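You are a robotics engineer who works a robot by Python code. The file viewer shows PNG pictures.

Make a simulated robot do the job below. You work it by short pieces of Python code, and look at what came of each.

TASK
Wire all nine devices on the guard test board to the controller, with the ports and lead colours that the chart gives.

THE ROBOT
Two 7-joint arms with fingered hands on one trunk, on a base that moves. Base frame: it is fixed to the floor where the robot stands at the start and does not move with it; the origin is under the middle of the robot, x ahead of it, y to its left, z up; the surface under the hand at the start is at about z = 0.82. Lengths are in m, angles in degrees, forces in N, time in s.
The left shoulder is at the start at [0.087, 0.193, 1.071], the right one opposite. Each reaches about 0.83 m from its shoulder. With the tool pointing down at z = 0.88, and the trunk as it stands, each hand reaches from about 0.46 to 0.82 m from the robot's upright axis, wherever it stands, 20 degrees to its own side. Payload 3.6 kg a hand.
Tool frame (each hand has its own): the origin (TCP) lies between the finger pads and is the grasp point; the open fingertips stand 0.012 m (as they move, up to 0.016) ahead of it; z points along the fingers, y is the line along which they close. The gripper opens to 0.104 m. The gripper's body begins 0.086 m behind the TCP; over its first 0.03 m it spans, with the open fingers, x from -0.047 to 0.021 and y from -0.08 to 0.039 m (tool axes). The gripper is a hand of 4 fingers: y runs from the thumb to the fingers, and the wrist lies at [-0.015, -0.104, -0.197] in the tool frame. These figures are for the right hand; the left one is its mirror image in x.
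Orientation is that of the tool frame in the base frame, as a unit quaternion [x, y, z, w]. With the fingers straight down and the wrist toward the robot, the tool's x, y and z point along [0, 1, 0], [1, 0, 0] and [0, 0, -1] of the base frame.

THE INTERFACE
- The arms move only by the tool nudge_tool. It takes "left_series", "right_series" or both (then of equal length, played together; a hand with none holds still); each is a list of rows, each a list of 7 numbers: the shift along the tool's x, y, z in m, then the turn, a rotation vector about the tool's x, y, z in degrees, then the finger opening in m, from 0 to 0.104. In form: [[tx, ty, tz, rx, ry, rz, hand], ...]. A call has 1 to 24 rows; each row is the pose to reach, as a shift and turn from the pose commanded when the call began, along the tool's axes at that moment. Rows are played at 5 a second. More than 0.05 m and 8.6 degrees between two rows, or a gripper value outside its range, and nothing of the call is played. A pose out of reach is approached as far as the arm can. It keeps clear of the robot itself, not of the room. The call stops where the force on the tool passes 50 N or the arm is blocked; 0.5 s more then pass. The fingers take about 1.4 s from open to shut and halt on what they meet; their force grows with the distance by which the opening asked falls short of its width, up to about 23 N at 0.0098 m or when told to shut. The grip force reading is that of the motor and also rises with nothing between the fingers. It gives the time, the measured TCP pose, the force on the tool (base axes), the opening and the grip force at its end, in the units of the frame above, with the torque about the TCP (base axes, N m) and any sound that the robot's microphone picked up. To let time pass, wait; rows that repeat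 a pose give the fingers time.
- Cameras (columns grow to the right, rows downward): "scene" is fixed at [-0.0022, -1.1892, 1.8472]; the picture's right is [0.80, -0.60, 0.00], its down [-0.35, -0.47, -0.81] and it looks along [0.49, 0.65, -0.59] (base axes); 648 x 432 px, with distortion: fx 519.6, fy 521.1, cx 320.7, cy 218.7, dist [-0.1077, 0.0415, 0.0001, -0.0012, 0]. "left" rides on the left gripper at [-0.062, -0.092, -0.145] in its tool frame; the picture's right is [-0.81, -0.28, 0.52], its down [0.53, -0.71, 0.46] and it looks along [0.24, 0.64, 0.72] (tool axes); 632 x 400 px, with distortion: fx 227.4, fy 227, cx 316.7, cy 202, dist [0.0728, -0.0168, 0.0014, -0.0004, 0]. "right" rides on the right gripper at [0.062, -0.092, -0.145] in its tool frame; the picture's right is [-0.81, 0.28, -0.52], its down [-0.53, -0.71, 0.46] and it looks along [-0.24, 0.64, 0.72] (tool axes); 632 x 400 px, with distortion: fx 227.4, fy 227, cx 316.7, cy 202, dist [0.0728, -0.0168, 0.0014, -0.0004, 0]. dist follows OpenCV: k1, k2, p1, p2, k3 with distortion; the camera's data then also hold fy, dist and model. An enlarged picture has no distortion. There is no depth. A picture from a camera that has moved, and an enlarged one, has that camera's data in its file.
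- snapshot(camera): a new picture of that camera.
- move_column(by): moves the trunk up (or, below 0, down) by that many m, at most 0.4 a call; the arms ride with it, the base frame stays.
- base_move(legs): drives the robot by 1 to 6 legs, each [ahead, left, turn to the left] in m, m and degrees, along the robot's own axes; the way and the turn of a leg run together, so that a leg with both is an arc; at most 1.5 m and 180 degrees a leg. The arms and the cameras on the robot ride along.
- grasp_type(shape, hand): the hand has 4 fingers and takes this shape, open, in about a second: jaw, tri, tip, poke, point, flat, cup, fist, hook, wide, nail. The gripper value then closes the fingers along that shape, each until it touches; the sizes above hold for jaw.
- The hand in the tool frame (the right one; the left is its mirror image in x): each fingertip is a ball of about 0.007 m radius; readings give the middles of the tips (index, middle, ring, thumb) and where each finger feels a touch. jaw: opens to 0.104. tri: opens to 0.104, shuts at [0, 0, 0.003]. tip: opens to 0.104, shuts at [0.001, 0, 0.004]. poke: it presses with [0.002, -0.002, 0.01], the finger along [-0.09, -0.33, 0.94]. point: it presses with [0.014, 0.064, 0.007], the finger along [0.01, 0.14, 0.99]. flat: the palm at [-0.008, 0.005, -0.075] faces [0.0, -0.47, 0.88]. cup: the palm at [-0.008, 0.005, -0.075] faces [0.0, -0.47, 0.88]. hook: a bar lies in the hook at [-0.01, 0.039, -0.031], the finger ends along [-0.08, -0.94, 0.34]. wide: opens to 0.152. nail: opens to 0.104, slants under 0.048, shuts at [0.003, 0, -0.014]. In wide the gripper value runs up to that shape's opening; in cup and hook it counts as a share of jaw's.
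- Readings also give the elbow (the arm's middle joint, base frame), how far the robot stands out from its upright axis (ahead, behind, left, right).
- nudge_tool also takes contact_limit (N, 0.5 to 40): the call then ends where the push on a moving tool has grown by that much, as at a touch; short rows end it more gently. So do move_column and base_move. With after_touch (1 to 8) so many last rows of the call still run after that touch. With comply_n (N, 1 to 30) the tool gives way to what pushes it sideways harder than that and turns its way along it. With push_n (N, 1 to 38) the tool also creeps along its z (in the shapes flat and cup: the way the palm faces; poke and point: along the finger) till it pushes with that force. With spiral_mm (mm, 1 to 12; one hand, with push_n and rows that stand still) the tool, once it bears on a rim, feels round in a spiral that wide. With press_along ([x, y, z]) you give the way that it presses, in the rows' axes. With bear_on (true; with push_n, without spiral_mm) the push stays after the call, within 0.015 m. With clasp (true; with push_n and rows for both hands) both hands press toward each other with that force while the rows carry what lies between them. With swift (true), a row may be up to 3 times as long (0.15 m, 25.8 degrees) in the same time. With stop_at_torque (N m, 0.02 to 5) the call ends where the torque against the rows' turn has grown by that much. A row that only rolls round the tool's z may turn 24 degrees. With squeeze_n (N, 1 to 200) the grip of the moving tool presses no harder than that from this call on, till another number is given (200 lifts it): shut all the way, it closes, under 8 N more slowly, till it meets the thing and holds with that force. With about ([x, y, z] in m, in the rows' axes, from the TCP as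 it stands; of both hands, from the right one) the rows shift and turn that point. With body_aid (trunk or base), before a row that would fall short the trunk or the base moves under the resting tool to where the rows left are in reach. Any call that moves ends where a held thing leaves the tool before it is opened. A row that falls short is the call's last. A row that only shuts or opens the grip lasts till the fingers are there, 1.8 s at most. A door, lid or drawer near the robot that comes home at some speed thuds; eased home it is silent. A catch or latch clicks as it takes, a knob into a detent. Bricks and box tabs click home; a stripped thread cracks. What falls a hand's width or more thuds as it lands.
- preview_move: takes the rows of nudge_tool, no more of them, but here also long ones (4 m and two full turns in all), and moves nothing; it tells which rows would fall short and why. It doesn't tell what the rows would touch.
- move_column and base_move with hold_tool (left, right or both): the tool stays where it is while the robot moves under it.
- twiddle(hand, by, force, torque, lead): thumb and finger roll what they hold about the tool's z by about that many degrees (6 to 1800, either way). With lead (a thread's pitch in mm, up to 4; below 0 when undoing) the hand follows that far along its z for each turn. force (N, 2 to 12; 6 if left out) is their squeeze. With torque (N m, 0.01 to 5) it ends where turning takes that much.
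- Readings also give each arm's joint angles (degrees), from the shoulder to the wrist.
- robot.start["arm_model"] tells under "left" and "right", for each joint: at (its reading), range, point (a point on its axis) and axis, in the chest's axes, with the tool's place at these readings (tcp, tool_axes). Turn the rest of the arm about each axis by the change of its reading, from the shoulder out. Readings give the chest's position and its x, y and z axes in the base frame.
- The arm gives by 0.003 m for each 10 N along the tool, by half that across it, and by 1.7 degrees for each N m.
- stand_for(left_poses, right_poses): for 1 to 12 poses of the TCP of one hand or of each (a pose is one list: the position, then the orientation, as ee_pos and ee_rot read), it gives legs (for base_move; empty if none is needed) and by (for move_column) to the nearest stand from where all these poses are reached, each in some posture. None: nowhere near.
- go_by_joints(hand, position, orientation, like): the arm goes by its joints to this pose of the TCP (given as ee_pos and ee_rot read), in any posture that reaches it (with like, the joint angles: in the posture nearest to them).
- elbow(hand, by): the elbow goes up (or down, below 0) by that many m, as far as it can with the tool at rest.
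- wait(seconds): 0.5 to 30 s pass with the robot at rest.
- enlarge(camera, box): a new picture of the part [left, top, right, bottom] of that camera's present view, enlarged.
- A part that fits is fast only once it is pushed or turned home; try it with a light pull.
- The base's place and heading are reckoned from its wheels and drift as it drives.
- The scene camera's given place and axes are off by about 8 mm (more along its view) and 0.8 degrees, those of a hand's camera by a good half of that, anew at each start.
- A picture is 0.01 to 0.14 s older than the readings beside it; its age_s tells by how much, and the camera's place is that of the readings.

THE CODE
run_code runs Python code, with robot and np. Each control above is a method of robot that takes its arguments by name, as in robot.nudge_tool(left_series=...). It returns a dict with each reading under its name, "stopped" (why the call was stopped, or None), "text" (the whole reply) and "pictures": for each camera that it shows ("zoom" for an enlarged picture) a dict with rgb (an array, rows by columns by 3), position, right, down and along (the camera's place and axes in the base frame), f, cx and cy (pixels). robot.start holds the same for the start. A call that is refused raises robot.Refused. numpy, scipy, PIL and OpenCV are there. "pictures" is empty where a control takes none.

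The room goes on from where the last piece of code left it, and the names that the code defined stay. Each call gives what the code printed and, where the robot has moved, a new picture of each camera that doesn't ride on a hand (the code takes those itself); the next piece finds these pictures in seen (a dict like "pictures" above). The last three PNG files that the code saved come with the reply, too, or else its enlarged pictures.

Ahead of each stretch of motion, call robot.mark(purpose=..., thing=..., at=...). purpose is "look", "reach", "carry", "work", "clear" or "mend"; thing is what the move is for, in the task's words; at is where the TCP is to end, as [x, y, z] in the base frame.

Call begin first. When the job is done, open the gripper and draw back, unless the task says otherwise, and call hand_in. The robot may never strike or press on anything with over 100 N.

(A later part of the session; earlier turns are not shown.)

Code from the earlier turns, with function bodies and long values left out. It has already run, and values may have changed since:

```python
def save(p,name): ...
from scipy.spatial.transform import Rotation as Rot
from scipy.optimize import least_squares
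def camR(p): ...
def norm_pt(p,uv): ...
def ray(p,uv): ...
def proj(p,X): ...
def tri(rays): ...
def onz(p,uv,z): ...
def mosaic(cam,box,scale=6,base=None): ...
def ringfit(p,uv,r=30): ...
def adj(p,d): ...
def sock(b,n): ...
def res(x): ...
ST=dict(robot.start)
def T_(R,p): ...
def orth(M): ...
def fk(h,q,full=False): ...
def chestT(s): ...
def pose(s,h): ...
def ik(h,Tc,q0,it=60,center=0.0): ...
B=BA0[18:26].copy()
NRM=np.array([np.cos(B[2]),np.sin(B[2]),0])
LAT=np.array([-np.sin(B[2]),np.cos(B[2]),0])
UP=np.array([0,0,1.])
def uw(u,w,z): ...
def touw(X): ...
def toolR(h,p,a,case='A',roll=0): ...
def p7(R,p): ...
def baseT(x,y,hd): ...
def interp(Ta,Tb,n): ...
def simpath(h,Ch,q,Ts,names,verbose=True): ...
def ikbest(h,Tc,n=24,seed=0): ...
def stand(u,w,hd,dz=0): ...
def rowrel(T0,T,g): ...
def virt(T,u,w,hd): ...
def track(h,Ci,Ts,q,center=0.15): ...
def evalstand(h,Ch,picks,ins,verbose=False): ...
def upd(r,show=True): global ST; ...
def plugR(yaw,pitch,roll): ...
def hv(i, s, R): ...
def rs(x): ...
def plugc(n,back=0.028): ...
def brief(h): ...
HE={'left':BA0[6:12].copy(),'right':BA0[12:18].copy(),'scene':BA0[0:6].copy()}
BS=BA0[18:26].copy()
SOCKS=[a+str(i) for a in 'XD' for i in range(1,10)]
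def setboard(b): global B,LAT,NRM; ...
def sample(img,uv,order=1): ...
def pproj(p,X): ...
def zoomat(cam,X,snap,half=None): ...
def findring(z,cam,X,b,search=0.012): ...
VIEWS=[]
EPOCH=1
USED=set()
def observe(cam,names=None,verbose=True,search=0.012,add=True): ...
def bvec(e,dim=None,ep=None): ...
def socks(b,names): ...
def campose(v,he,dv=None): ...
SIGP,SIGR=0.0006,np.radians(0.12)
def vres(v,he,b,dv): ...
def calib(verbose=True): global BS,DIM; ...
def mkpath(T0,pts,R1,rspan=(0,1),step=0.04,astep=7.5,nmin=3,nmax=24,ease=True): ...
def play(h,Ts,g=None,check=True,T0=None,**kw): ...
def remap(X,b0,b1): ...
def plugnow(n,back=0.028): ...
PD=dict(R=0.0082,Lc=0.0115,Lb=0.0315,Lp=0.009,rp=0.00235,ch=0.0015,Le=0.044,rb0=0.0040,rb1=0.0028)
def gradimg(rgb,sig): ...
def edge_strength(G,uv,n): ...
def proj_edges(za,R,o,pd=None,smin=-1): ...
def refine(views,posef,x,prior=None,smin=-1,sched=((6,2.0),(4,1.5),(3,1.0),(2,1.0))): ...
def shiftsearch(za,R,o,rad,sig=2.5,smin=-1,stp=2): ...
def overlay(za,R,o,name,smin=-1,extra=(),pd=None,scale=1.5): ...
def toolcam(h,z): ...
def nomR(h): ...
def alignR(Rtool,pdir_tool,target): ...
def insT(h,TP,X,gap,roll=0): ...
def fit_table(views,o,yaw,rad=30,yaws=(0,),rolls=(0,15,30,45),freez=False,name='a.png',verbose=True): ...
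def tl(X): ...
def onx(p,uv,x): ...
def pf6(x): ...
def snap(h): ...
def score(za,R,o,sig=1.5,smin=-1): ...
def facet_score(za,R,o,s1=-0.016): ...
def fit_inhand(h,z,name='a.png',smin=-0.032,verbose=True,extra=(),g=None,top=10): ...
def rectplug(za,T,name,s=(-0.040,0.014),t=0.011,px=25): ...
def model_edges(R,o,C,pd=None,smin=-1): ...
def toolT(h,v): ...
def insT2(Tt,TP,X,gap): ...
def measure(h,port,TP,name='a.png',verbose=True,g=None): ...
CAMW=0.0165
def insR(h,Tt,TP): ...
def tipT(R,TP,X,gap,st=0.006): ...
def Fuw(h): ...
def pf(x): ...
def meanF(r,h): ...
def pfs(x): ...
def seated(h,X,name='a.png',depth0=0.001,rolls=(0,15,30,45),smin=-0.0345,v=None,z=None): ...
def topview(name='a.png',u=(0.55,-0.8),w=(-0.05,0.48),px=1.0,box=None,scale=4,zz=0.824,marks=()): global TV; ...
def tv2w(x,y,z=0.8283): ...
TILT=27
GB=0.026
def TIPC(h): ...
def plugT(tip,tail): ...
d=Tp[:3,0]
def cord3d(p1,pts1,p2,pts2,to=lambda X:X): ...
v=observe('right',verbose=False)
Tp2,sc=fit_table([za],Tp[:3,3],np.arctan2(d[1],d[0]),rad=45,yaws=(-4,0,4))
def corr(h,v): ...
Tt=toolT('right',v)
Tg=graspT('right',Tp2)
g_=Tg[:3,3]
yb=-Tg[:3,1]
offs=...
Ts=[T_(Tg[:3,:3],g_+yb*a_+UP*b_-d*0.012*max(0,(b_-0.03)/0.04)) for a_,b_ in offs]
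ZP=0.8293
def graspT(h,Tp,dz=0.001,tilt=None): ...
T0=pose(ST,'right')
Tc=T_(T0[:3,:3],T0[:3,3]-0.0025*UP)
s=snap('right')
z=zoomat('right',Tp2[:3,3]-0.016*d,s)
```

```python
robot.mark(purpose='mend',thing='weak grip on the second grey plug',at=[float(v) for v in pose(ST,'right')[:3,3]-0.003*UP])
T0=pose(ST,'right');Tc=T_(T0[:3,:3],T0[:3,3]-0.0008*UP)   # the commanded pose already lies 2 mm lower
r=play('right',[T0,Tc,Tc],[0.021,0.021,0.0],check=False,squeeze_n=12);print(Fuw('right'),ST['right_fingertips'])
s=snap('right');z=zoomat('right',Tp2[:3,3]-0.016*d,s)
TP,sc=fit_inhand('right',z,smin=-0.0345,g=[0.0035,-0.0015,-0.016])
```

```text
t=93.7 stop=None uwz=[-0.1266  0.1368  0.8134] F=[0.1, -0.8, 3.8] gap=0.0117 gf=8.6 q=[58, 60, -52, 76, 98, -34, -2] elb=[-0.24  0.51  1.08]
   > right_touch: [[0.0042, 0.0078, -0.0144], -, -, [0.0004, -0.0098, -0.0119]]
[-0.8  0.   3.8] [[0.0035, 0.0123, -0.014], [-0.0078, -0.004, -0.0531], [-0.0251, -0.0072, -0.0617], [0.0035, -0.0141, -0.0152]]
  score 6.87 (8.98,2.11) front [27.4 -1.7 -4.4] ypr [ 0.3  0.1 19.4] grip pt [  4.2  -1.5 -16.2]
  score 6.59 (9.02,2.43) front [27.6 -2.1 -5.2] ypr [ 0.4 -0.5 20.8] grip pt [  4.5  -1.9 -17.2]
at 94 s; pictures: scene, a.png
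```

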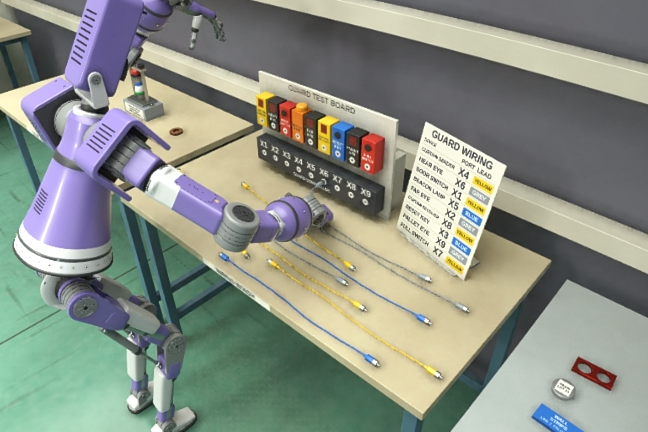

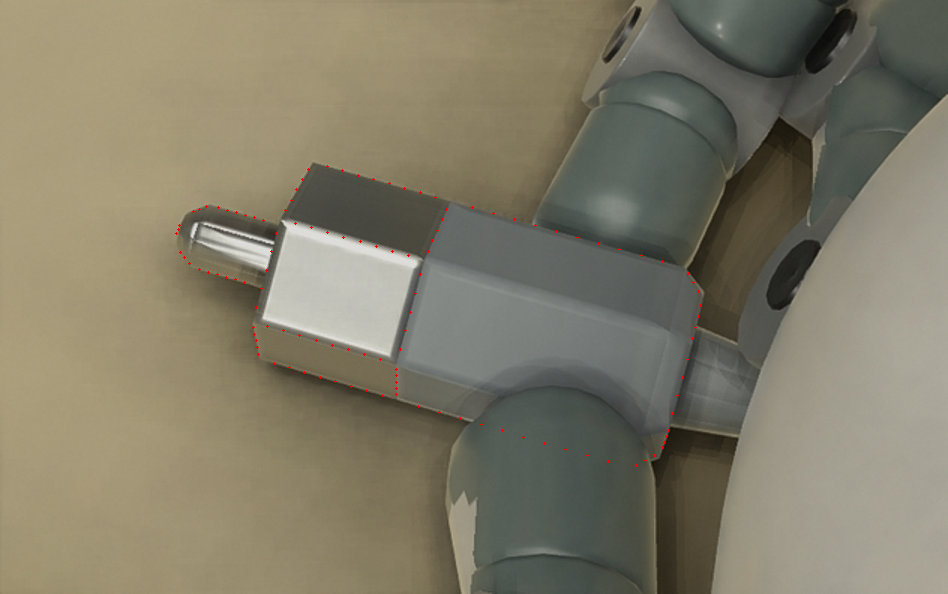

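```python
def insR(h,Tt,TP,short=0.002):
    R=alignR(Tt[:3,:3],TP[:3,0],NRM);cam=np.array(toolcam(h,dict(f=1,cx=0,cy=0))['position'])
    dv=R@(cam-TP[:3,3]);w=-dv@NRM+short;ang=0
    if w<CAMW:
        per=dv-(dv@NRM)*NRM;L=np.linalg.norm(per);ang=(CAMW-w)/L
        R=Rot.from_rotvec(np.cross(NRM,per/L)*ang).as_matrix()@R
    return R,np.degrees(ang),-(R@(cam-TP[:3,3]))@NRM
port='X9';X=sock(B,port);Ti=insT('right',TP,X,0.011);T0=pose(ST,'right')
p0=T0[:3,3];Ts=mkpath(T0,[p0+[0,0,0.05]-0.012*NRM,p0+[0,0,0.09]-0.03*LAT-0.005*NRM,Ti[:3,3]-0.045*NRM+0.008*UP,Ti[:3,3]],Ti[:3,:3],rspan=(0.2,0.88),step=0.025,astep=7)
robot.mark(purpose='carry',thing='second grey lead to port X9',at=[float(v) for v in Ti[:3,3]+0.02*NRM])
r=play('right',Ts,0.0)
Tt,TP=measure('right',port,TP,g=[0.004,-0.002,-0.016]);save(VIEWS[-1]['snap'],'b.png')
```

```text
t=97.8 stop=None uwz=[-0.2402  0.0407  0.8803] F=[0.6, 0.6, -1.0] gap=0.0101 gf=5.5 q=[72, 42, -47, 69, 15, -77, 118] elb=[-0.18  0.43  1.07]
   > right_touch: [[0.0036, 0.0063, -0.0151], -, -, [0.0016, -0.0096, -0.0141]]
  score 6.32 (8.74,2.42) front [27.6 -3.5 -4.7] ypr [ 3.8  2.8 10.3] grip pt [  4.   -1.8 -15.3]
  score 4.89 (8.19,3.30) front [27.2 -2.3 -2.7] ypr [ 4.8  3.6 14.7] grip pt [  3.4  -0.2 -13. ]
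Traceback (most recent call last):
  File "code64", line 13, in <module>
    Tt,TP=measure('right',port,TP,g=[0.004,-0.002,-0.016]);save(VIEWS[-1]['snap'],'b.png')
          ~~~~~~~^^^^^^^^^^^^^^^^^^^^^^^^^^^^^^^^^^^^^^^^^
  File "code43", line 10, in measure
    Tt=toolT(h,v);Tw=Tt@TPn;tip=Tw[:3,3]+PD['Lp']*Tw[:3,0]
  File "code42", line 35, in toolT
    R,p=campose(v,HE[h],v['dv']);Cc=toolcam(h,dict(f=1,cx=0,cy=0))
                        ~^^^^^^
KeyError: 'dv'
at 98 s; pictures: scene, 412_zoom.png, 413_zoom.png, 414_zoom.png
```

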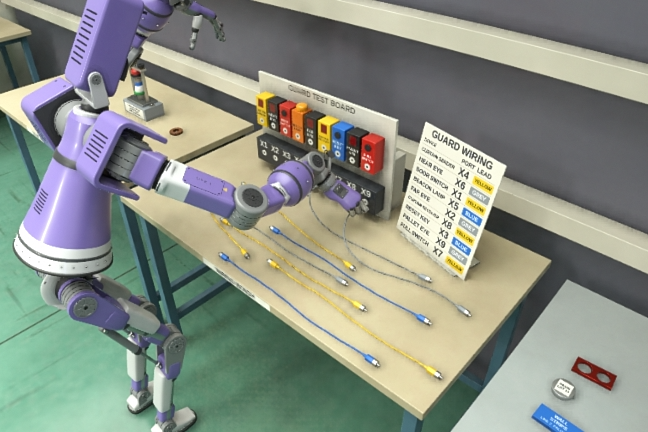

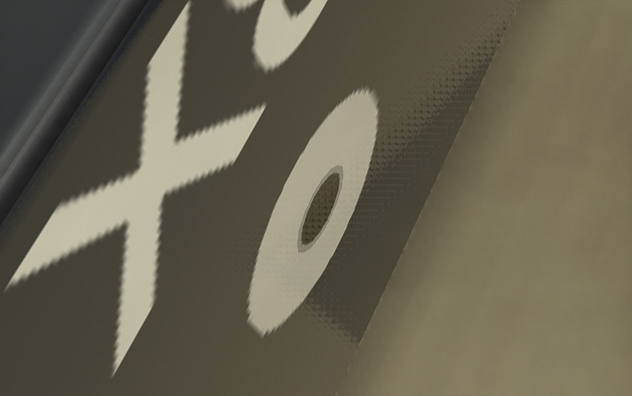

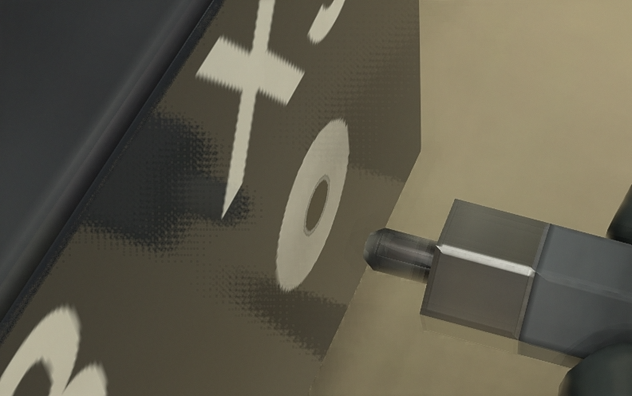

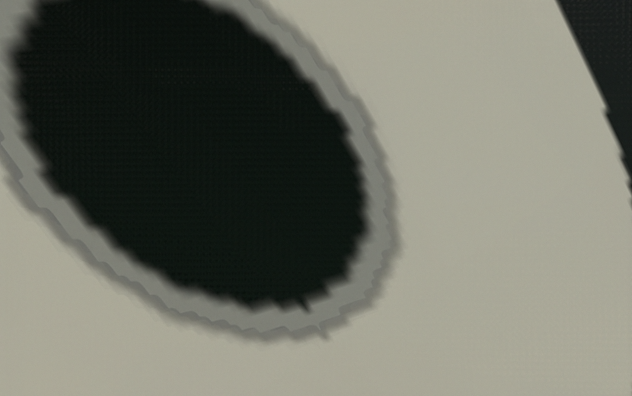

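```python
def observe(cam,names=None,verbose=False,search=0.008,add=True,snp=None):
    sn=snp or snap(cam);b=BS if cam=='scene' else B
    ob={};zs=[];msg=[];pa=adj(sn,HE[cam])
    for n in names or SOCKS:
        if n in USED: continue
        X=sock(b,n);z=None
        ring=X+np.array([[0,0,1],[0,0,-1],LAT,-LAT])*(0.013+search/2)
        if ((ring-pa['position'])@camR(pa))[:,2].min()<0.01: continue
        for zz in zs:
            uv=pproj(adj(zz,HE[cam]),ring)
            if (uv>2).all() and (uv<np.array(zz['rgb'].shape[1::-1])-2).all(): z=zz
        if z is None:
            ext=np.abs(proj(pa,ring)-proj(pa,X)).max(0);half=float(np.clip(max(ext[0],ext[1]*1.58)*1.1,53,200))
            z=zoomat(cam,X,sn,half)
            if z is None: continue
            zs.append(z)
        r=findring(z,cam,X,b,search)
        if r is not None: ob[n]=r[0];msg.append(f"{n}:{r[1]},{r[2]*1000:.1f},{np.round(r[3]*1000,1).tolist()}")
    v=dict(cam=cam,epoch=0 if cam=='scene' else EPOCH,ob=ob,snap=sn,dv=np.zeros(6),**{k:sn[k] for k in('position','right','down','along')})
    if verbose: print(cam,' '.join(msg))
    if ob:
        s_=least_squares(lambda dv:np.r_[dv[:3]/SIGP,dv[3:]/SIGR,vres(v,HE[cam],b,dv)],np.zeros(6),loss='soft_l1',x_scale=0.001);v['dv']=s_.x;v['cost']=s_.cost
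        if add and len(ob)>=3: VIEWS.append(v)
    return v
def measure(h,port,TP,name='a.png',verbose=True,g=None):
    s=snap(h);Tw=pose(ST,h)@TP
    z=zoomat(h,Tw[:3,3]-0.004*Tw[:3,0],s)
    TPn,sc=fit_inhand(h,z,name=None,smin=-0.0345,verbose=verbose,g=g)
    v=observe(h,snp=s)
    Tt=toolT(h,v);Tw=Tt@TPn;tip=Tw[:3,3]+PD['Lp']*Tw[:3,0]
    X=sock(B,port);Ti=np.linalg.inv(Tt)
    overlay(toolcam(h,z),TPn[:3,:3],TPn[:3,3],name,-0.0345,extra=[Ti[:3,:3]@(X-k*NRM)+Ti[:3,3] for k in(0,0.005,0.01)],scale=1.2)
    print(' sockets',list(v['ob']),'dv',np.round(v['dv']*([1000]*3+[57.3]*3),2),'cost',round(v.get('cost',-1),1))
    print(' tip-socket uwz mm',np.round((touw(tip)-touw(X))*1000,2),'axis lat,up deg',np.round(np.degrees([Tw[:3,0]@LAT,Tw[2,0]]),1))
    return Tt,TPn
Tt,TP=measure('right',port,TP,g=[0.004,-0.002,-0.016]);print(insR('right',Tt,TP)[1:])
```

```text
score 6.33 (8.74,2.41) front [27.6 -3.5 -4.7] ypr [ 3.7  2.8 10.3] grip pt [  4.   -1.8 -15.3]
  score 4.91 (8.17,3.26) front [27.3 -2.5 -3. ] ypr [ 4.6  3.4 14.5] grip pt [  3.5  -0.4 -13.4]
 sockets ['X8', 'X9'] dv [-0.18 -0.69 -0.4   0.02  0.02  0.11] cost 1.3
 tip-socket uwz mm [3.53 8.53 0.  ] axis lat,up deg [3.6 3. ]
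(np.float64(0.0), np.float64(0.01819857904020699))
at 98 s; pictures: a.png
```

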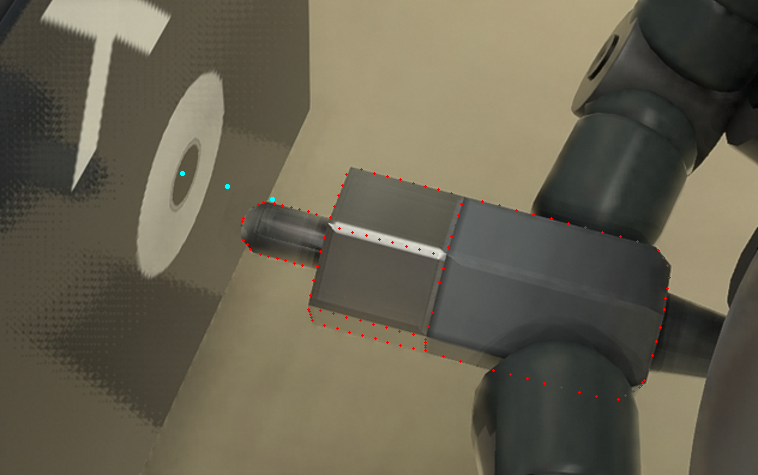

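```python
def insert1(h,Tt,TP,X,lim=7,**kw):
    R,ang,cw=insR(h,Tt,TP);tip=(Tt@TP)[:3,3]+PD['Lp']*(Tt@TP)[:3,0];g0=(X-tip)@NRM
    Ts=[interp(Tt,tipT(R,TP,X,max(0.004,g0-0.005)),5)[2],tipT(R,TP,X,max(0.0035,g0-0.006)),tipT(R,TP,X,0.002)]+[tipT(R,TP,X,g) for g in np.arange(0.0003,-0.0112,-0.0018)]
    robot.mark(purpose='work',thing=THING+' into '+PORTNAME,at=[float(v) for v in Ts[-1][:3,3]])
    r=play(h,Ts,0.0,T0=Tt,check=False,contact_limit=lim,**kw);print('  lean',round(ang,1),'F',Fuw(h))
    return r
THING='second grey plug';PORTNAME='port X9'
r=insert1('right',Tt,TP,X)
x=seated('right',X,depth0=0.0045,rolls=(0,10,20))
```

```text
t=100.8 stop=stopped in row 10 (right hand): the force on the tool changed by as much as was asked; the commanded pose now lies on the row's line, as far along as the tool got uwz=[-0.2436  0.0273  0.8815] F=[-3.3, -1.2, -1.2] gap=0.0091 gf=11.8 q=[77, 36, -48, 59, 14, -79, 116] elb=[-0.16  0.4   1.08]
   > right_touch: [[0.0029, 0.0062, -0.0141], -, -, [0.002, -0.0081, -0.0125]]
   > stopped in row 10 (right hand): the force on the tool changed by as much as was asked; the commanded pose now lies on the row's line, as far along as the tool got
  lean 0.0 F [-0.6  3.5 -1.2]
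 seat: score 5.6 gap 5.49 mm, offs [0.1 0.1], yaw/pitch/roll [ 1.9 -0.5  5.7] ['X8', 'X9', 'D8']
at 101 s; pictures: scene, a.png
```

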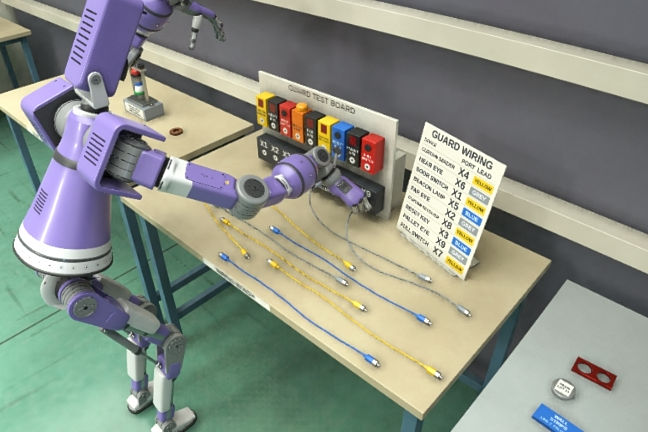

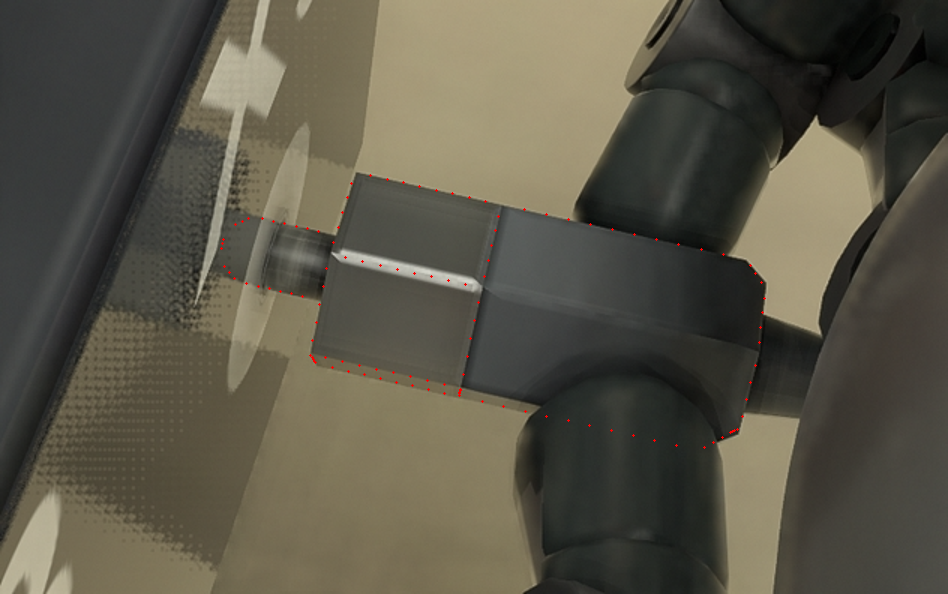

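```python
print('cam w',touw(adj(snap('right'),HE['right'])['position']))
T0=pose(ST,'right');Ts=[T_(T0[:3,:3],T0[:3,3]+NRM*k) for k in (0.0015,0.003,0.0045,0.006,0.007)]
r=play('right',Ts,0.0,check=False,contact_limit=8,squeeze_n=22);print(Fuw('right'))
x=seated('right',X,depth0=0.004,rolls=(0,10))
print('cam w',touw(adj(snap('right'),HE['right'])['position']))
```

```text
cam w [-0.1534  0.0223  1.0405]
t=102.4 stop=stopped in row 5 (right hand): the force on the tool changed by as much as was asked; the commanded pose now lies on the row's line, as far along as the tool got uwz=[-0.2443  0.025   0.881 ] F=[-3.3, -1.1, -0.9] gap=0.0081 gf=21.8 q=[77, 36, -48, 58, 13, -79, 116] elb=[-0.15  0.4   1.07]
   > right_touch: [[0.0037, 0.0066, -0.0127], -, -, [0.0022, -0.008, -0.0137]]
   > stopped in row 5 (right hand): the force on the tool changed by as much as was asked; the commanded pose now lies on the row's line, as far along as the tool got
[-0.5  3.4 -0.9]
 seat: score 5.5 gap 4.68 mm, offs [-0.1  0.1], yaw/pitch/roll [ 3.4 -0.1  5.2] ['X8', 'X9', 'D8']
cam w [-0.1538  0.02    1.0404]
at 102 s; pictures: scene, a.png
```

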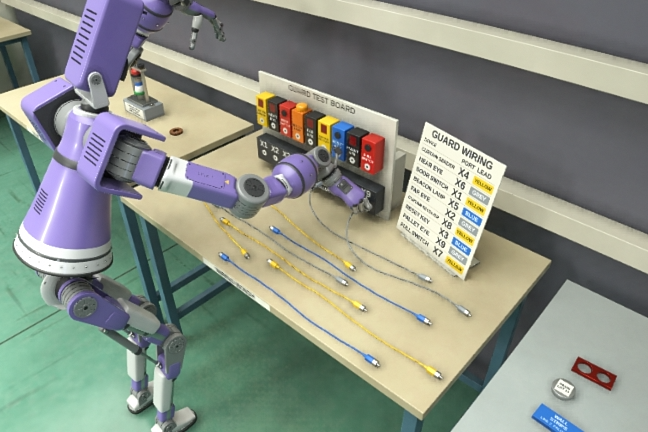

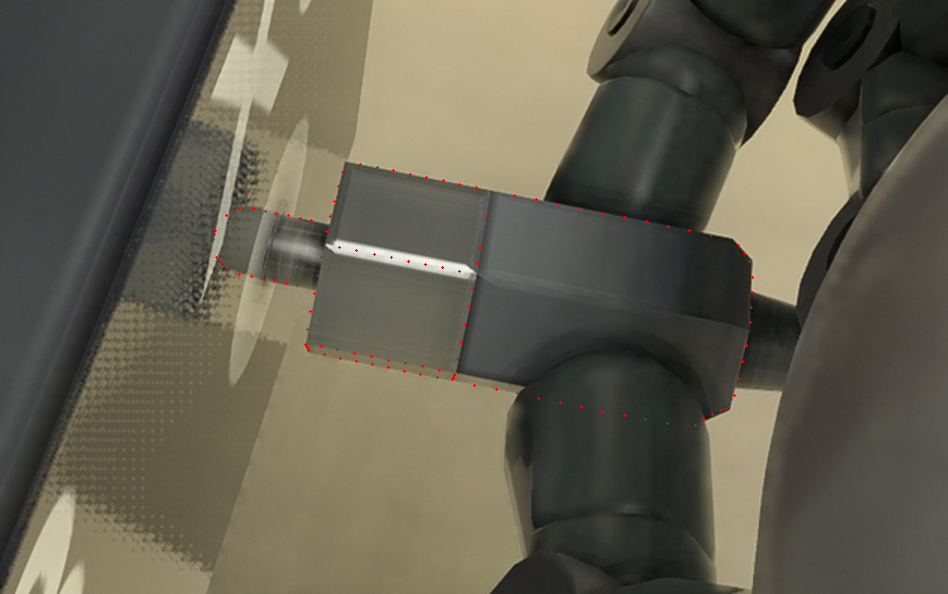

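```python
def extra(r): return [l for l in r['text'].split('\n') if not l.startswith(('left','right','chest','trunk','stands','robot','clock'))]
def regrip_press(h,X,x,Tt=None,lim=19):
    m=1 if h=='right' else -1
    if Tt is None: Tt=toolT(h,observe(h,add=False))
    f=max(0,Fuw(h)[1]);Tcmd=T_(Tt[:3,:3],Tt[:3,3]+0.00045*f*NRM)
    back=0.034+0.0085
    pt=X-(x[0]+back)*NRM-0.6*(back+x[0]+0.003)*(LAT*np.clip(x[1],-0.06,0.06)+UP*np.clip(x[2],-0.03,0.06))-0.001*UP
    Rg=toolR(h,NRM,26);Tg=T_(Rg,pt-Rg@np.array([0.002*m,-0.0005,-0.013]))
    Tb=T_(Tt[:3,:3],Tt[:3,3]-0.0003*NRM);I=interp(Tb,Tg,3)
    robot.mark(purpose='work',thing='press '+THING+' home in '+PORTNAME,at=[float(v) for v in Tg[:3,3]+(x[0]+0.001)*NRM])
    r=play(h,[Tb,Tb]+I+[Tg],[0.019]*5+[0.0],T0=Tcmd,check=False,squeeze_n=12);print('  F',Fuw(h))
    s=snap(h);z=zoomat(h,X-0.024*NRM,s);save(z,'b.png')
    return z
def press(h,X,x,lim=19):
    T0=pose(ST,h);n=int(np.ceil((x[0]+0.015)/0.0025));Ts=[T_(T0[:3,:3],T0[:3,3]+NRM*k) for k in np.arange(1,n+1)*0.0025]
    r=play(h,Ts,0.0,check=False,contact_limit=lim);print('  F',Fuw(h),'moved',np.round((pose(ST,h)[:3,3]-T0[:3,3])@NRM*1000,1))
    x=seated(h,X,depth0=0.001,rolls=(np.degrees(x[3]),),smin=-0.0325)
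    return r,x
z=regrip_press('right',X,x)
x=seated('right',X,depth0=x[0],rolls=(np.degrees(x[3]),),name='b.png',z=z)
if x[0]<0.0062 and ST['right_finger_gap']<0.008: r,x=press('right',X,x)
```

```text
t=105.4 stop=None uwz=[-0.2407  0.0447  0.8844] F=[-0.6, -0.7, 1.1] gap=0.001 gf=6.9 q=[71, 42, -46, 70, 15, -79, 117] elb=[-0.18  0.43  1.07]
   > right_touch: [[0.0076, 0.0022, -0.0072], -, -, [0.0029, -0.0063, -0.0105]]
  F [-0.6  0.7  1.1]
 seat: score 5.5 gap 5.85 mm, offs [-0.4 -0.8], yaw/pitch/roll [-4.9 -1.7  2.3] ['X8', 'X9', 'D8']
t=107.3 stop=stopped in row 7 (right hand): the force on the tool changed by as much as was asked; the commanded pose now lies on the row's line, as far along as the tool got uwz=[-0.2442  0.0381  0.885 ] F=[-6.8, -1.6, 2.2] gap=0.0 gf=12.0 q=[72, 41, -46, 67, 14, -78, 116] elb=[-0.18  0.42  1.07]
   > right_touch: [[0.005, 0.0016, -0.0078], -, -, [0.0024, -0.0056, -0.0071]]
   > heard: snap
   > stopped in row 7 (right hand): the force on the tool changed by as much as was asked; the commanded pose now lies on the row's line, as far along as the tool got
  F [-0.4  7.   2.2] moved 6.6
 seat: score 4.3 gap 0.75 mm, offs [-0.5 -0.4], yaw/pitch/roll [-0.   2.  -2.8] ['X8', 'X9', 'D8']
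at 107 s; pictures: scene, b.png, a.png
```

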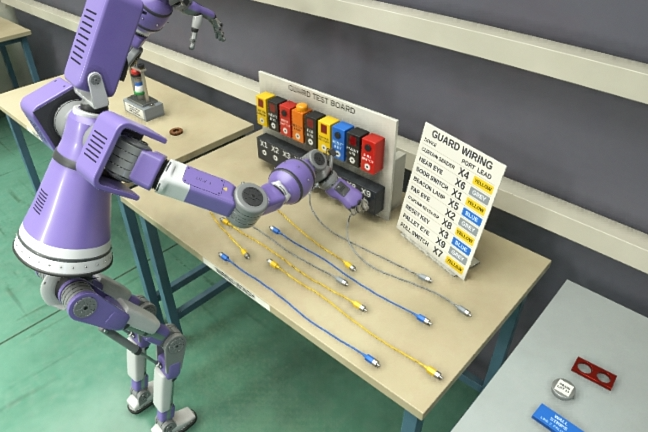

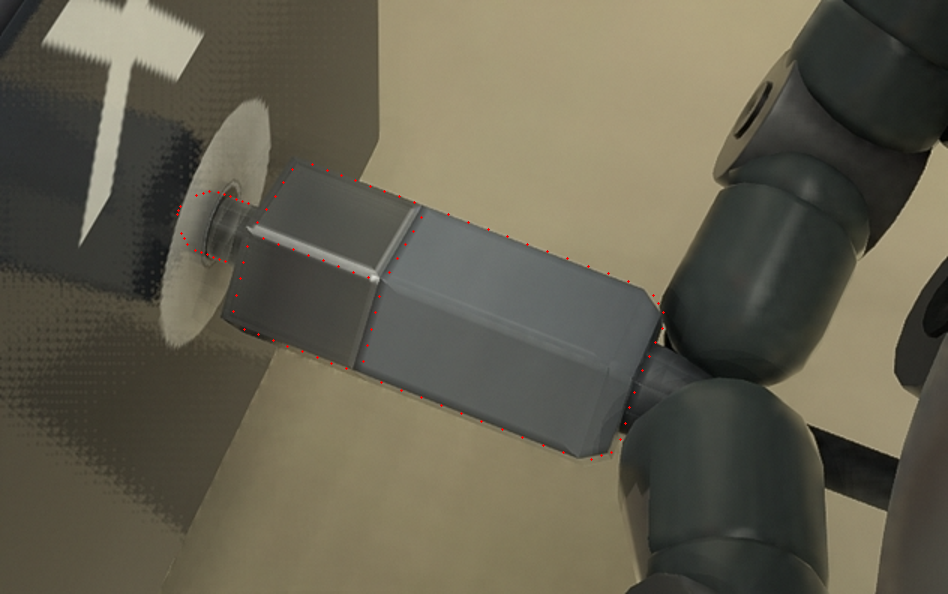

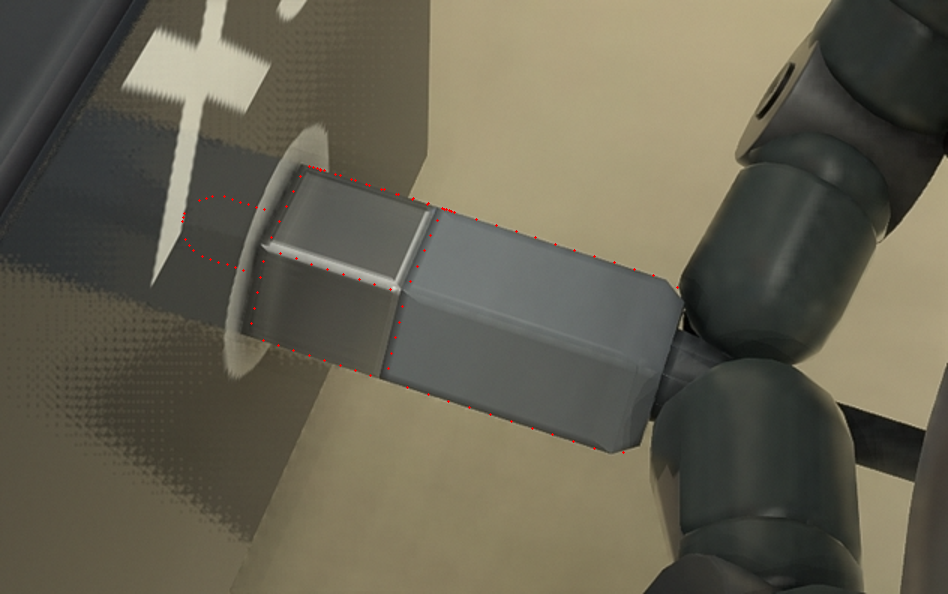

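```python
USED.add('X9')
def pull(h,X,x):
    robot.mark(purpose='work',thing='light pull on '+THING,at=[float(v) for v in pose(ST,h)[:3,3]-0.004*NRM])
    T0=pose(ST,h);Ts=[T_(T0[:3,:3],T0[:3,3]-NRM*k) for k in (0.004,0.0075,0.008)]
    r=play(h,Ts,0.0,check=False,squeeze_n=200);print('  pull',Fuw(h))
    return seated(h,X,depth0=0.001,rolls=(np.degrees(x[3]),),name='c.png')
def hoverT(h,Tp,up=0.045,back=0.028):
    Tg=graspT(h,Tp,0.0);return T_(Tg[:3,:3],Tg[:3,3]+up*UP-back*Tp[:3,0]-0.004*Tg[:3,1])
def leave_to(h,Tp,via=None,up=0.045,back=0.028,zc=0.93,rspan=(0.18,0.92),check=True):
    T0=pose(ST,h);Th=hoverT(h,Tp,up,back);p0=T0[:3,3];p1=Th[:3,3]
    robot.mark(purpose='reach',thing=THING,at=[float(v) for v in graspT(h,Tp)[:3,3]])
    if via is None:
        a_=p0+0.045*UP-0.012*NRM;b_=p0*0.6+p1*0.4-0.02*NRM;b_[2]=max(zc,p0[2]+0.045);c_=p1*0.9+p0*0.1;c_[2]=max(p1[2]+0.05,zc-0.02)
        via=[a_,b_,c_]
    Ts=[T0]+mkpath(T0,via+[p1],Th[:3,:3],rspan=rspan,step=0.04,nmax=23)
    return play(h,Ts,[0.02]+[0.026]*(len(Ts)-1),check=check)
def see_plug(h,Tp,rad=48,yaws=(-4,0,4),name='a.png',full='b.png',rolls=(0,15,30,45)):
    s=snap(h)
    if full: save(s,full)
    v=observe(h,snp=s);z=zoomat(h,Tp[:3,3]-0.014*Tp[:3,0],s);za=adj(z,HE[h]+v['dv'])
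    o=Tp[:3,3].copy();o[2]=ZP
    Tp2,sc=fit_table([za],o,np.arctan2(Tp[1,0],Tp[0,0]),rad=rad,yaws=yaws,name=name,rolls=rolls)
    print('  sockets',list(v['ob']),np.round(v['dv']*([1000]*3+[57.3]*3),2))
    return toolT(h,v),Tp2,sc
def known(n):
    c,d=plugnow(n,0.009);c[2]=ZP;return T_(plugR(np.arctan2(d[1],d[0]),0,np.radians(30)),c)
x=pull('right',X,x)
THING='first blue plug';Tp=known('b2a')
r=leave_to('right',Tp)
Tt,Tp,sc=see_plug('right',Tp)
```

```text
t=108.3 stop=None uwz=[-0.2442  0.0427  0.883 ] F=[1.8, 1.3, -0.1] gap=0.0 gf=21.5 q=[71, 42, -45, 69, 15, -79, 116] elb=[-0.18  0.43  1.06]
   > right_touch: [[0.0058, 0.0014, -0.007], -, -, [0.0046, -0.0049, -0.0084]]
  pull [ 1.  -2.  -0.1]
 seat: score 4.0 gap 0.83 mm, offs [-0.1 -0.1], yaw/pitch/roll [ 1.1  6.1 -2.7] ['X8']
t=112.9 stop=None uwz=[-0.0994  0.2455  0.8611] F=[-0.8, 0.9, 0.1] gap=0.0249 gf=0.0 q=[43, 82, -51, 109, 83, -20, 26] elb=[-0.29  0.59  1.16]
  plug score 9.49 uwz [-0.0499  0.2393  0.8293] ypr [99.9 -0.  30.1] moved [ 0.7  0.6 -0. ]
  sockets ['X1', 'X2', 'X3', 'X4', 'X5', 'X7', 'X8'] [ 0.97 -0.53  0.9   0.04  0.04 -0.03]
at 113 s; pictures: scene, c.png, b.png, a.png
```

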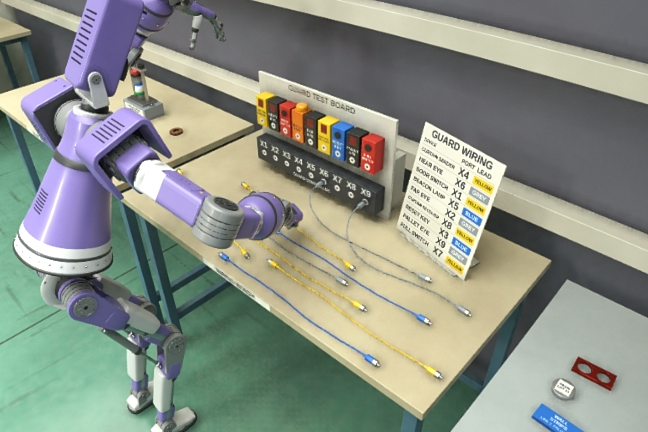

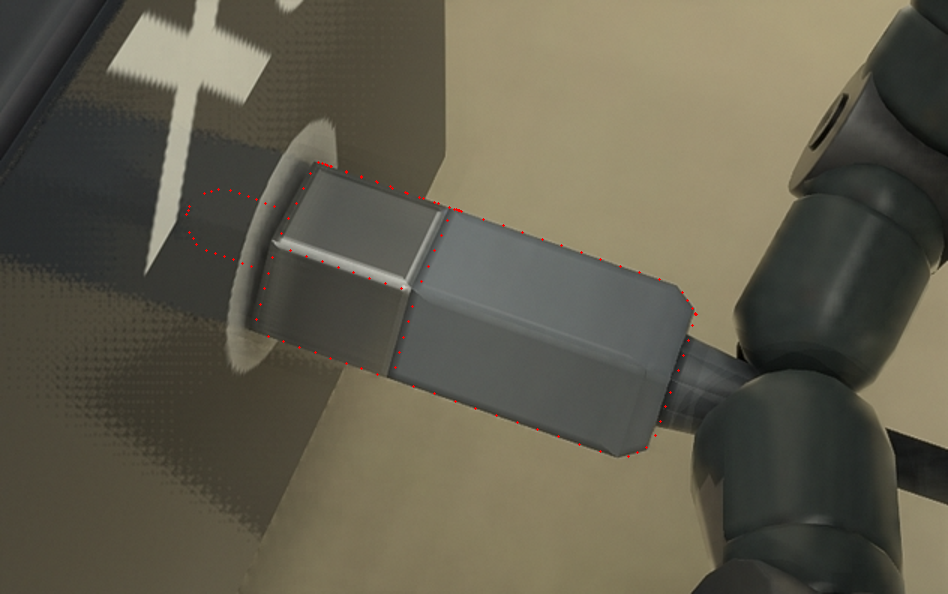

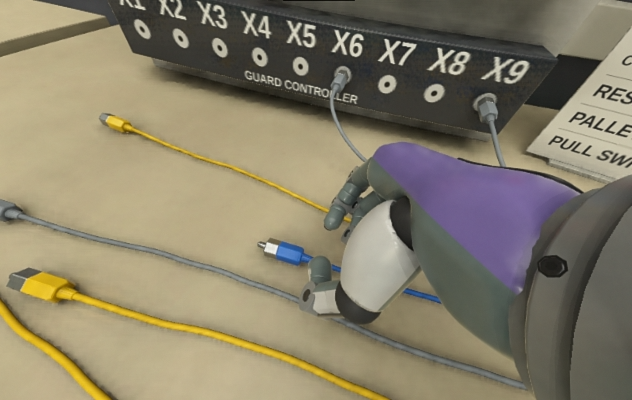

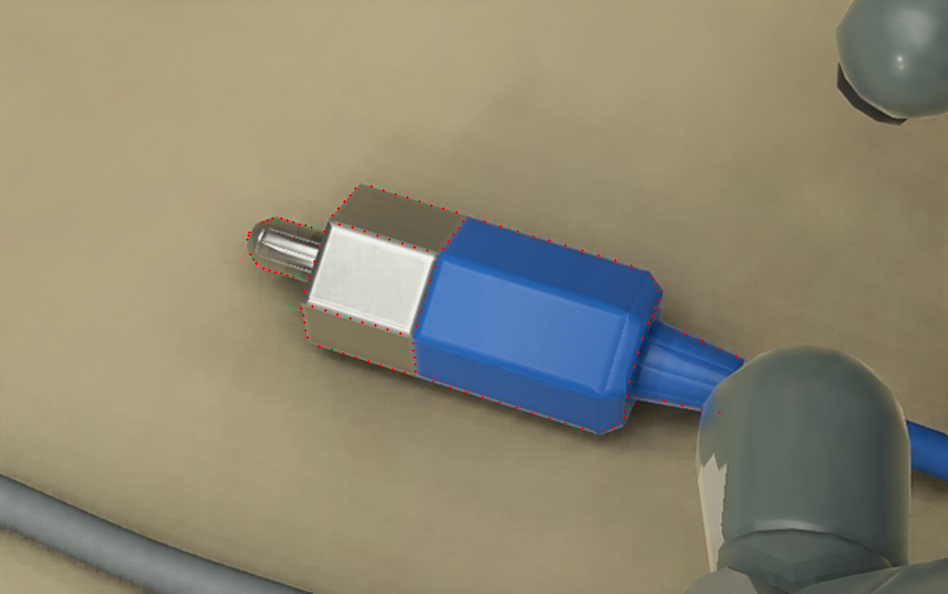

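```python
def grip(h,Tt,Tp,dz=-0.0012,name='a.png',opening=0.025):
    m=1 if h=='right' else -1
    Tg=graspT(h,Tp,dz);g_=Tg[:3,3]
    Ts=mkpath(Tt,[g_+0.024*UP,g_],Tg[:3,:3],rspan=(0,0.6),step=0.018,nmin=5)
    r=play(h,Ts,opening,T0=Tt)
    T0=pose(ST,h);dn=[float(v) for v in T0[:3,:3].T@-UP]
    r=play(h,[T0],0.0,check=False,squeeze_n=12,push_n=3,press_along=dn);print('  F',Fuw(h))
    s=snap(h);z=zoomat(h,Tp[:3,3]-0.016*Tp[:3,0],s)
    return fit_inhand(h,z,smin=-0.0345,g=[0.004*m,-0.0015,-0.016],name=name)
TP,sc=grip('right',Tt,Tp)
```

```text
t=114.6 stop=None uwz=[-0.0713  0.2397  0.8152] F=[-0.2, 0.0, 1.8] gap=0.0246 gf=0.0 q=[44, 74, -55, 106, 68, -19, 36] elb=[-0.28  0.57  1.12]
   > right_touch: [-, [-0.0126, 0.0005, -0.0242], -, -]
t=115.8 stop=None uwz=[-0.0723  0.2393  0.814 ] F=[-0.2, 0.0, 1.8] gap=0.0108 gf=7.0 q=[44, 74, -55, 106, 68, -19, 36] elb=[-0.28  0.58  1.13]
   > right_touch: [[0.0034, 0.0064, -0.0145], -, -, [0.0027, -0.0095, -0.0127]]
  F [0.  0.2 1.8]
  score 6.04 (9.19,3.16) front [24.9 -4.3 -4.2] ypr [ 2.4 -0.4 24.7] grip pt [  1.8  -3.2 -16.1]
  score 5.00 (8.75,3.75) front [24.6 -3.5 -2.9] ypr [ 3.6  0.1 30.8] grip pt [  1.5  -1.9 -14.7]
at 116 s; pictures: scene, a.png
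```

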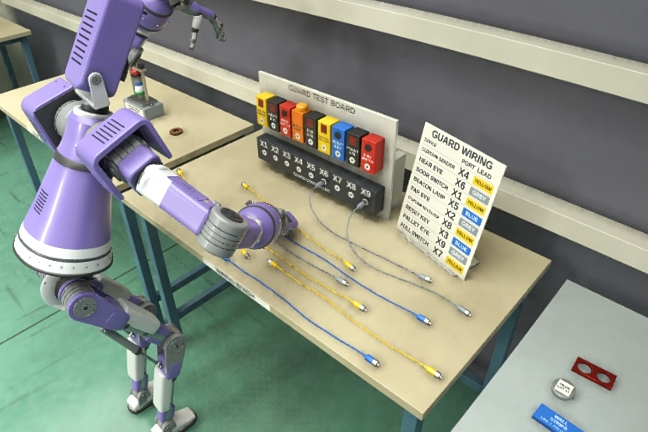

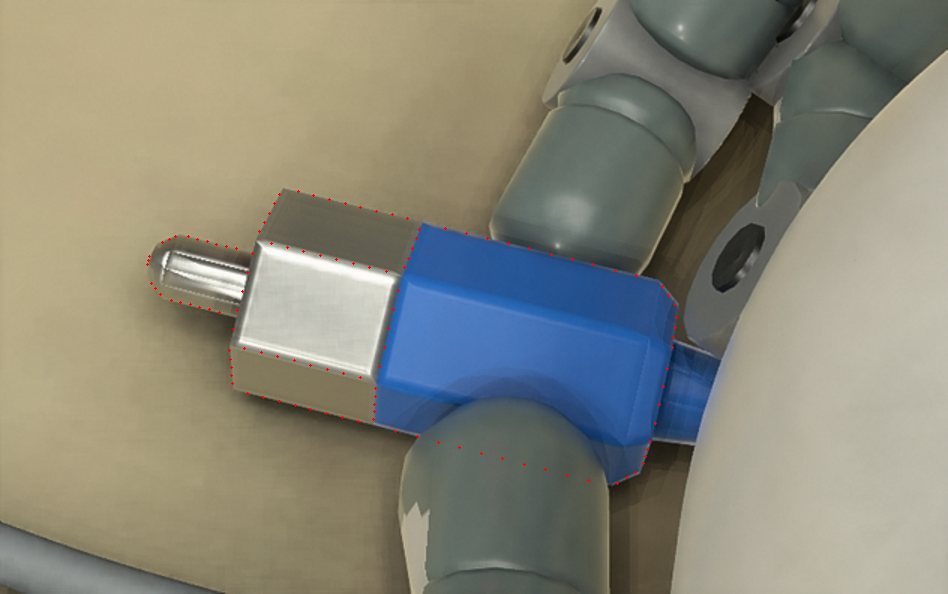

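```python
def carry(h,TP,port,via=None,rspan=(0.12,0.88),stand=0.012,check=True,step=0.035):
    X=sock(B,port);Ti=insT(h,TP,X,stand);T0=pose(ST,h);p0=T0[:3,3];p1=Ti[:3,3]
    if via is None:
        dirh=(p1-p0)*[1,1,0];dirh/=np.linalg.norm(dirh)
        via=[p0+0.045*UP+0.006*dirh,(p0+p1)/2*[1,1,0]+[0,0,p1[2]+0.012]-0.03*NRM,p1-0.045*NRM+0.004*UP]
    Ts=mkpath(T0,via+[p1],Ti[:3,:3],rspan=rspan,step=step,astep=7)
    robot.mark(purpose='carry',thing=THING+' to '+PORTNAME,at=[float(v) for v in p1+0.02*NRM])
    r=play(h,Ts,0.0,check=check)
    return X
def insert1(h,Tt,TP,X,lim=10.5,**kw):
    R,ang,cw=insR(h,Tt,TP);tip=(Tt@TP)[:3,3]+PD['Lp']*(Tt@TP)[:3,0];g0=(X-tip)@NRM
    Ts=[interp(Tt,tipT(R,TP,X,max(0.004,g0-0.005)),5)[2],tipT(R,TP,X,max(0.0035,g0-0.006)),tipT(R,TP,X,0.002)]+[tipT(R,TP,X,g) for g in np.arange(0.0,-0.0125,-0.002)]
    robot.mark(purpose='work',thing=THING+' into '+PORTNAME,at=[float(v) for v in tipT(R,TP,X,-0.005)[:3,3]])
    r=play(h,Ts,0.0,T0=Tt,check=False,contact_limit=lim,**kw);print('  lean',round(ang,1),'F',Fuw(h))
    return r
def regrip_press(h,X,x,Tt=None):
    m=1 if h=='right' else -1
    if Tt is None: Tt=toolT(h,observe(h,add=False))
    f=max(0,Fuw(h)[1]);Tcmd=T_(Tt[:3,:3],Tt[:3,3]+0.00045*f*NRM)
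    pt=X-(x[0]+0.034+0.0095)*NRM-0.001*UP
    Rg=toolR(h,NRM,26);Tg=T_(Rg,pt-Rg@np.array([0.002*m,-0.001,-0.013]))
    Tb=T_(Tt[:3,:3],Tt[:3,3]+0.0003*NRM);I=interp(Tb,Tg,3)
    robot.mark(purpose='work',thing='press '+THING+' home in '+PORTNAME,at=[float(v) for v in Tg[:3,3]+(x[0]+0.002)*NRM])
    r=play(h,[Tb,Tb]+I+[Tg],[0.019]*5+[0.0],T0=Tcmd,check=False,squeeze_n=12);print('  F',Fuw(h))
    s=snap(h);return zoomat(h,X-0.024*NRM,s)
port='X5';PORTNAME='port X5'
X=carry('right',TP,port)
Tt,TP=measure('right',port,TP,g=[0.003,-0.002,-0.016]);print(insR('right',Tt,TP)[1:])
```

```text
t=119.7 stop=None uwz=[-0.0017  0.0418  0.883 ] F=[-0.4, -0.1, -0.4] gap=0.0089 gf=5.6 q=[68, 13, -43, 74, -9, -102, 126] elb=[-0.04  0.39  1.01]
   > right_touch: [[0.0038, 0.0062, -0.0147], -, -, [0.003, -0.009, -0.0129]]
  score 5.48 (8.59,3.11) front [25.7 -4.2 -4.9] ypr [4.1 3.7 8.8] grip pt [  1.9  -2.4 -15.2]
  score 4.48 (8.24,3.76) front [25.3 -3.1 -2.9] ypr [ 5.1  5.4 74.6] grip pt [  1.2  -0.8 -12.4]
  score 4.00 (7.51,3.50) front [24.8 -2.3 -2.9] ypr [2.5 1.6 4.2] grip pt [  1.3  -1.2 -14. ]
 sockets ['X4', 'X5', 'X7', 'X8'] dv [-0.65 -0.43 -0.53 -0.   -0.06  0.04] cost 1.3
 tip-socket uwz mm [ 2.26 11.67  2.37] axis lat,up deg [1.8 4.2]
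(np.float64(0.267174677859865), np.float64(0.014499848072159198))
at 120 s; pictures: scene, a.png
```

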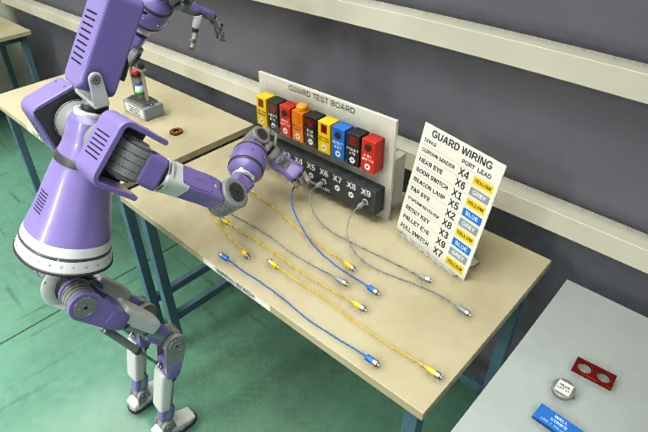

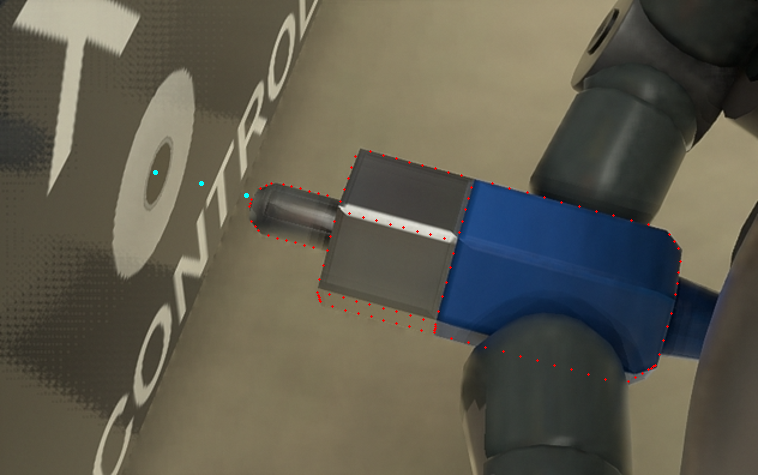

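```python
r=insert1('right',Tt,TP,X,squeeze_n=21)
x=seated('right',X,depth0=0.0045,rolls=(0,10,20))
```

```text
t=122.6 stop=stopped in row 10 (right hand): the force on the tool changed by as much as was asked; the commanded pose now lies on the row's line, as far along as the tool got uwz=[-0.0045  0.0244  0.8807] F=[-4.5, 0.2, -1.0] gap=0.0088 gf=21.2 q=[73, 9, -42, 63, -8, -100, 124] elb=[-0.02  0.37  1.03]
   > right_touch: [[0.0038, 0.0058, -0.0127], -, -, [0.003, -0.0076, -0.0126]]
   > stopped in row 10 (right hand): the force on the tool changed by as much as was asked; the commanded pose now lies on the row's line, as far along as the tool got
  lean 0.3 F [ 1.   4.4 -1. ]
 seat: score 4.0 gap 4.54 mm, offs [0.1 0.3], yaw/pitch/roll [3.4 0.3 7.7] ['X4', 'X5', 'X7', 'D4']
at 123 s; pictures: scene, a.png
```

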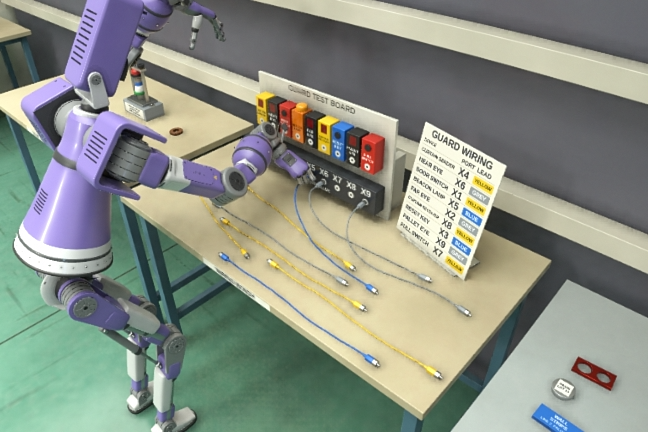

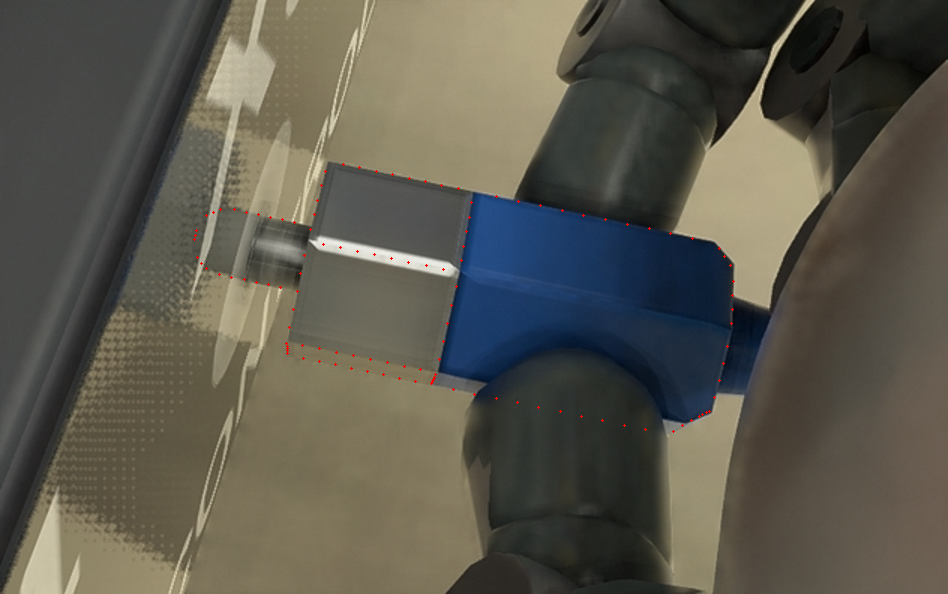

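```python
def home(h,X,x):
    z=regrip_press(h,X,x)
    x=seated(h,X,depth0=x[0],rolls=(np.degrees(x[3]),),name='b.png',z=z)
    if not(x[0]<0.0068 and ST[h+'_finger_gap']<0.008): print('NOT READY TO PRESS');return x,False
    r,x=press(h,X,x)
    ok='snap' in r['text'] and x[0]<0.0018
    if not ok: print('NO SNAP OR NOT HOME');return x,False
    x=pull(h,X,x);USED.add(port)
    return x,x[0]<0.002
x,ok=home('right',X,x);print(ok)
```

```text
t=125.5 stop=None uwz=[0.0003 0.0444 0.8851] F=[-0.1, -0.5, 0.0] gap=0.0014 gf=12.1 q=[68, 13, -42, 76, -8, -103, 122] elb=[-0.04  0.39  1.01]
   > right_touch: [[0.0, 0.0038, -0.0059], -, -, [-0.0002, -0.0018, -0.007]]
  F [-0.5  0.2  0. ]
 seat: score 3.6 gap 4.80 mm, offs [-0.  -0.1], yaw/pitch/roll [0.8 4.4 4.9] ['X4', 'X5', 'X7', 'X8', 'D4']
t=127.2 stop=stopped in row 6 (right hand): the force on the tool changed by as much as was asked; the commanded pose now lies on the row's line, as far along as the tool got uwz=[-0.0005  0.0413  0.885 ] F=[-4.8, -1.1, 1.4] gap=0.0004 gf=12.0 q=[68, 13, -42, 75, -8, -102, 122] elb=[-0.04  0.39  1.01]
   > stopped in row 6 (right hand): the force on the tool changed by as much as was asked; the commanded pose now lies on the row's line, as far along as the tool got
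  F [-0.3  4.9  1.4] moved 3.0
 seat: score 0.8 gap -0.56 mm, offs [-1.6 -1.3], yaw/pitch/roll [ 4.6 10.2  1.1] ['X4', 'X5', 'X7', 'X8', 'D4']
NO SNAP OR NOT HOME
False
at 127 s; pictures: scene, b.png, a.png
```

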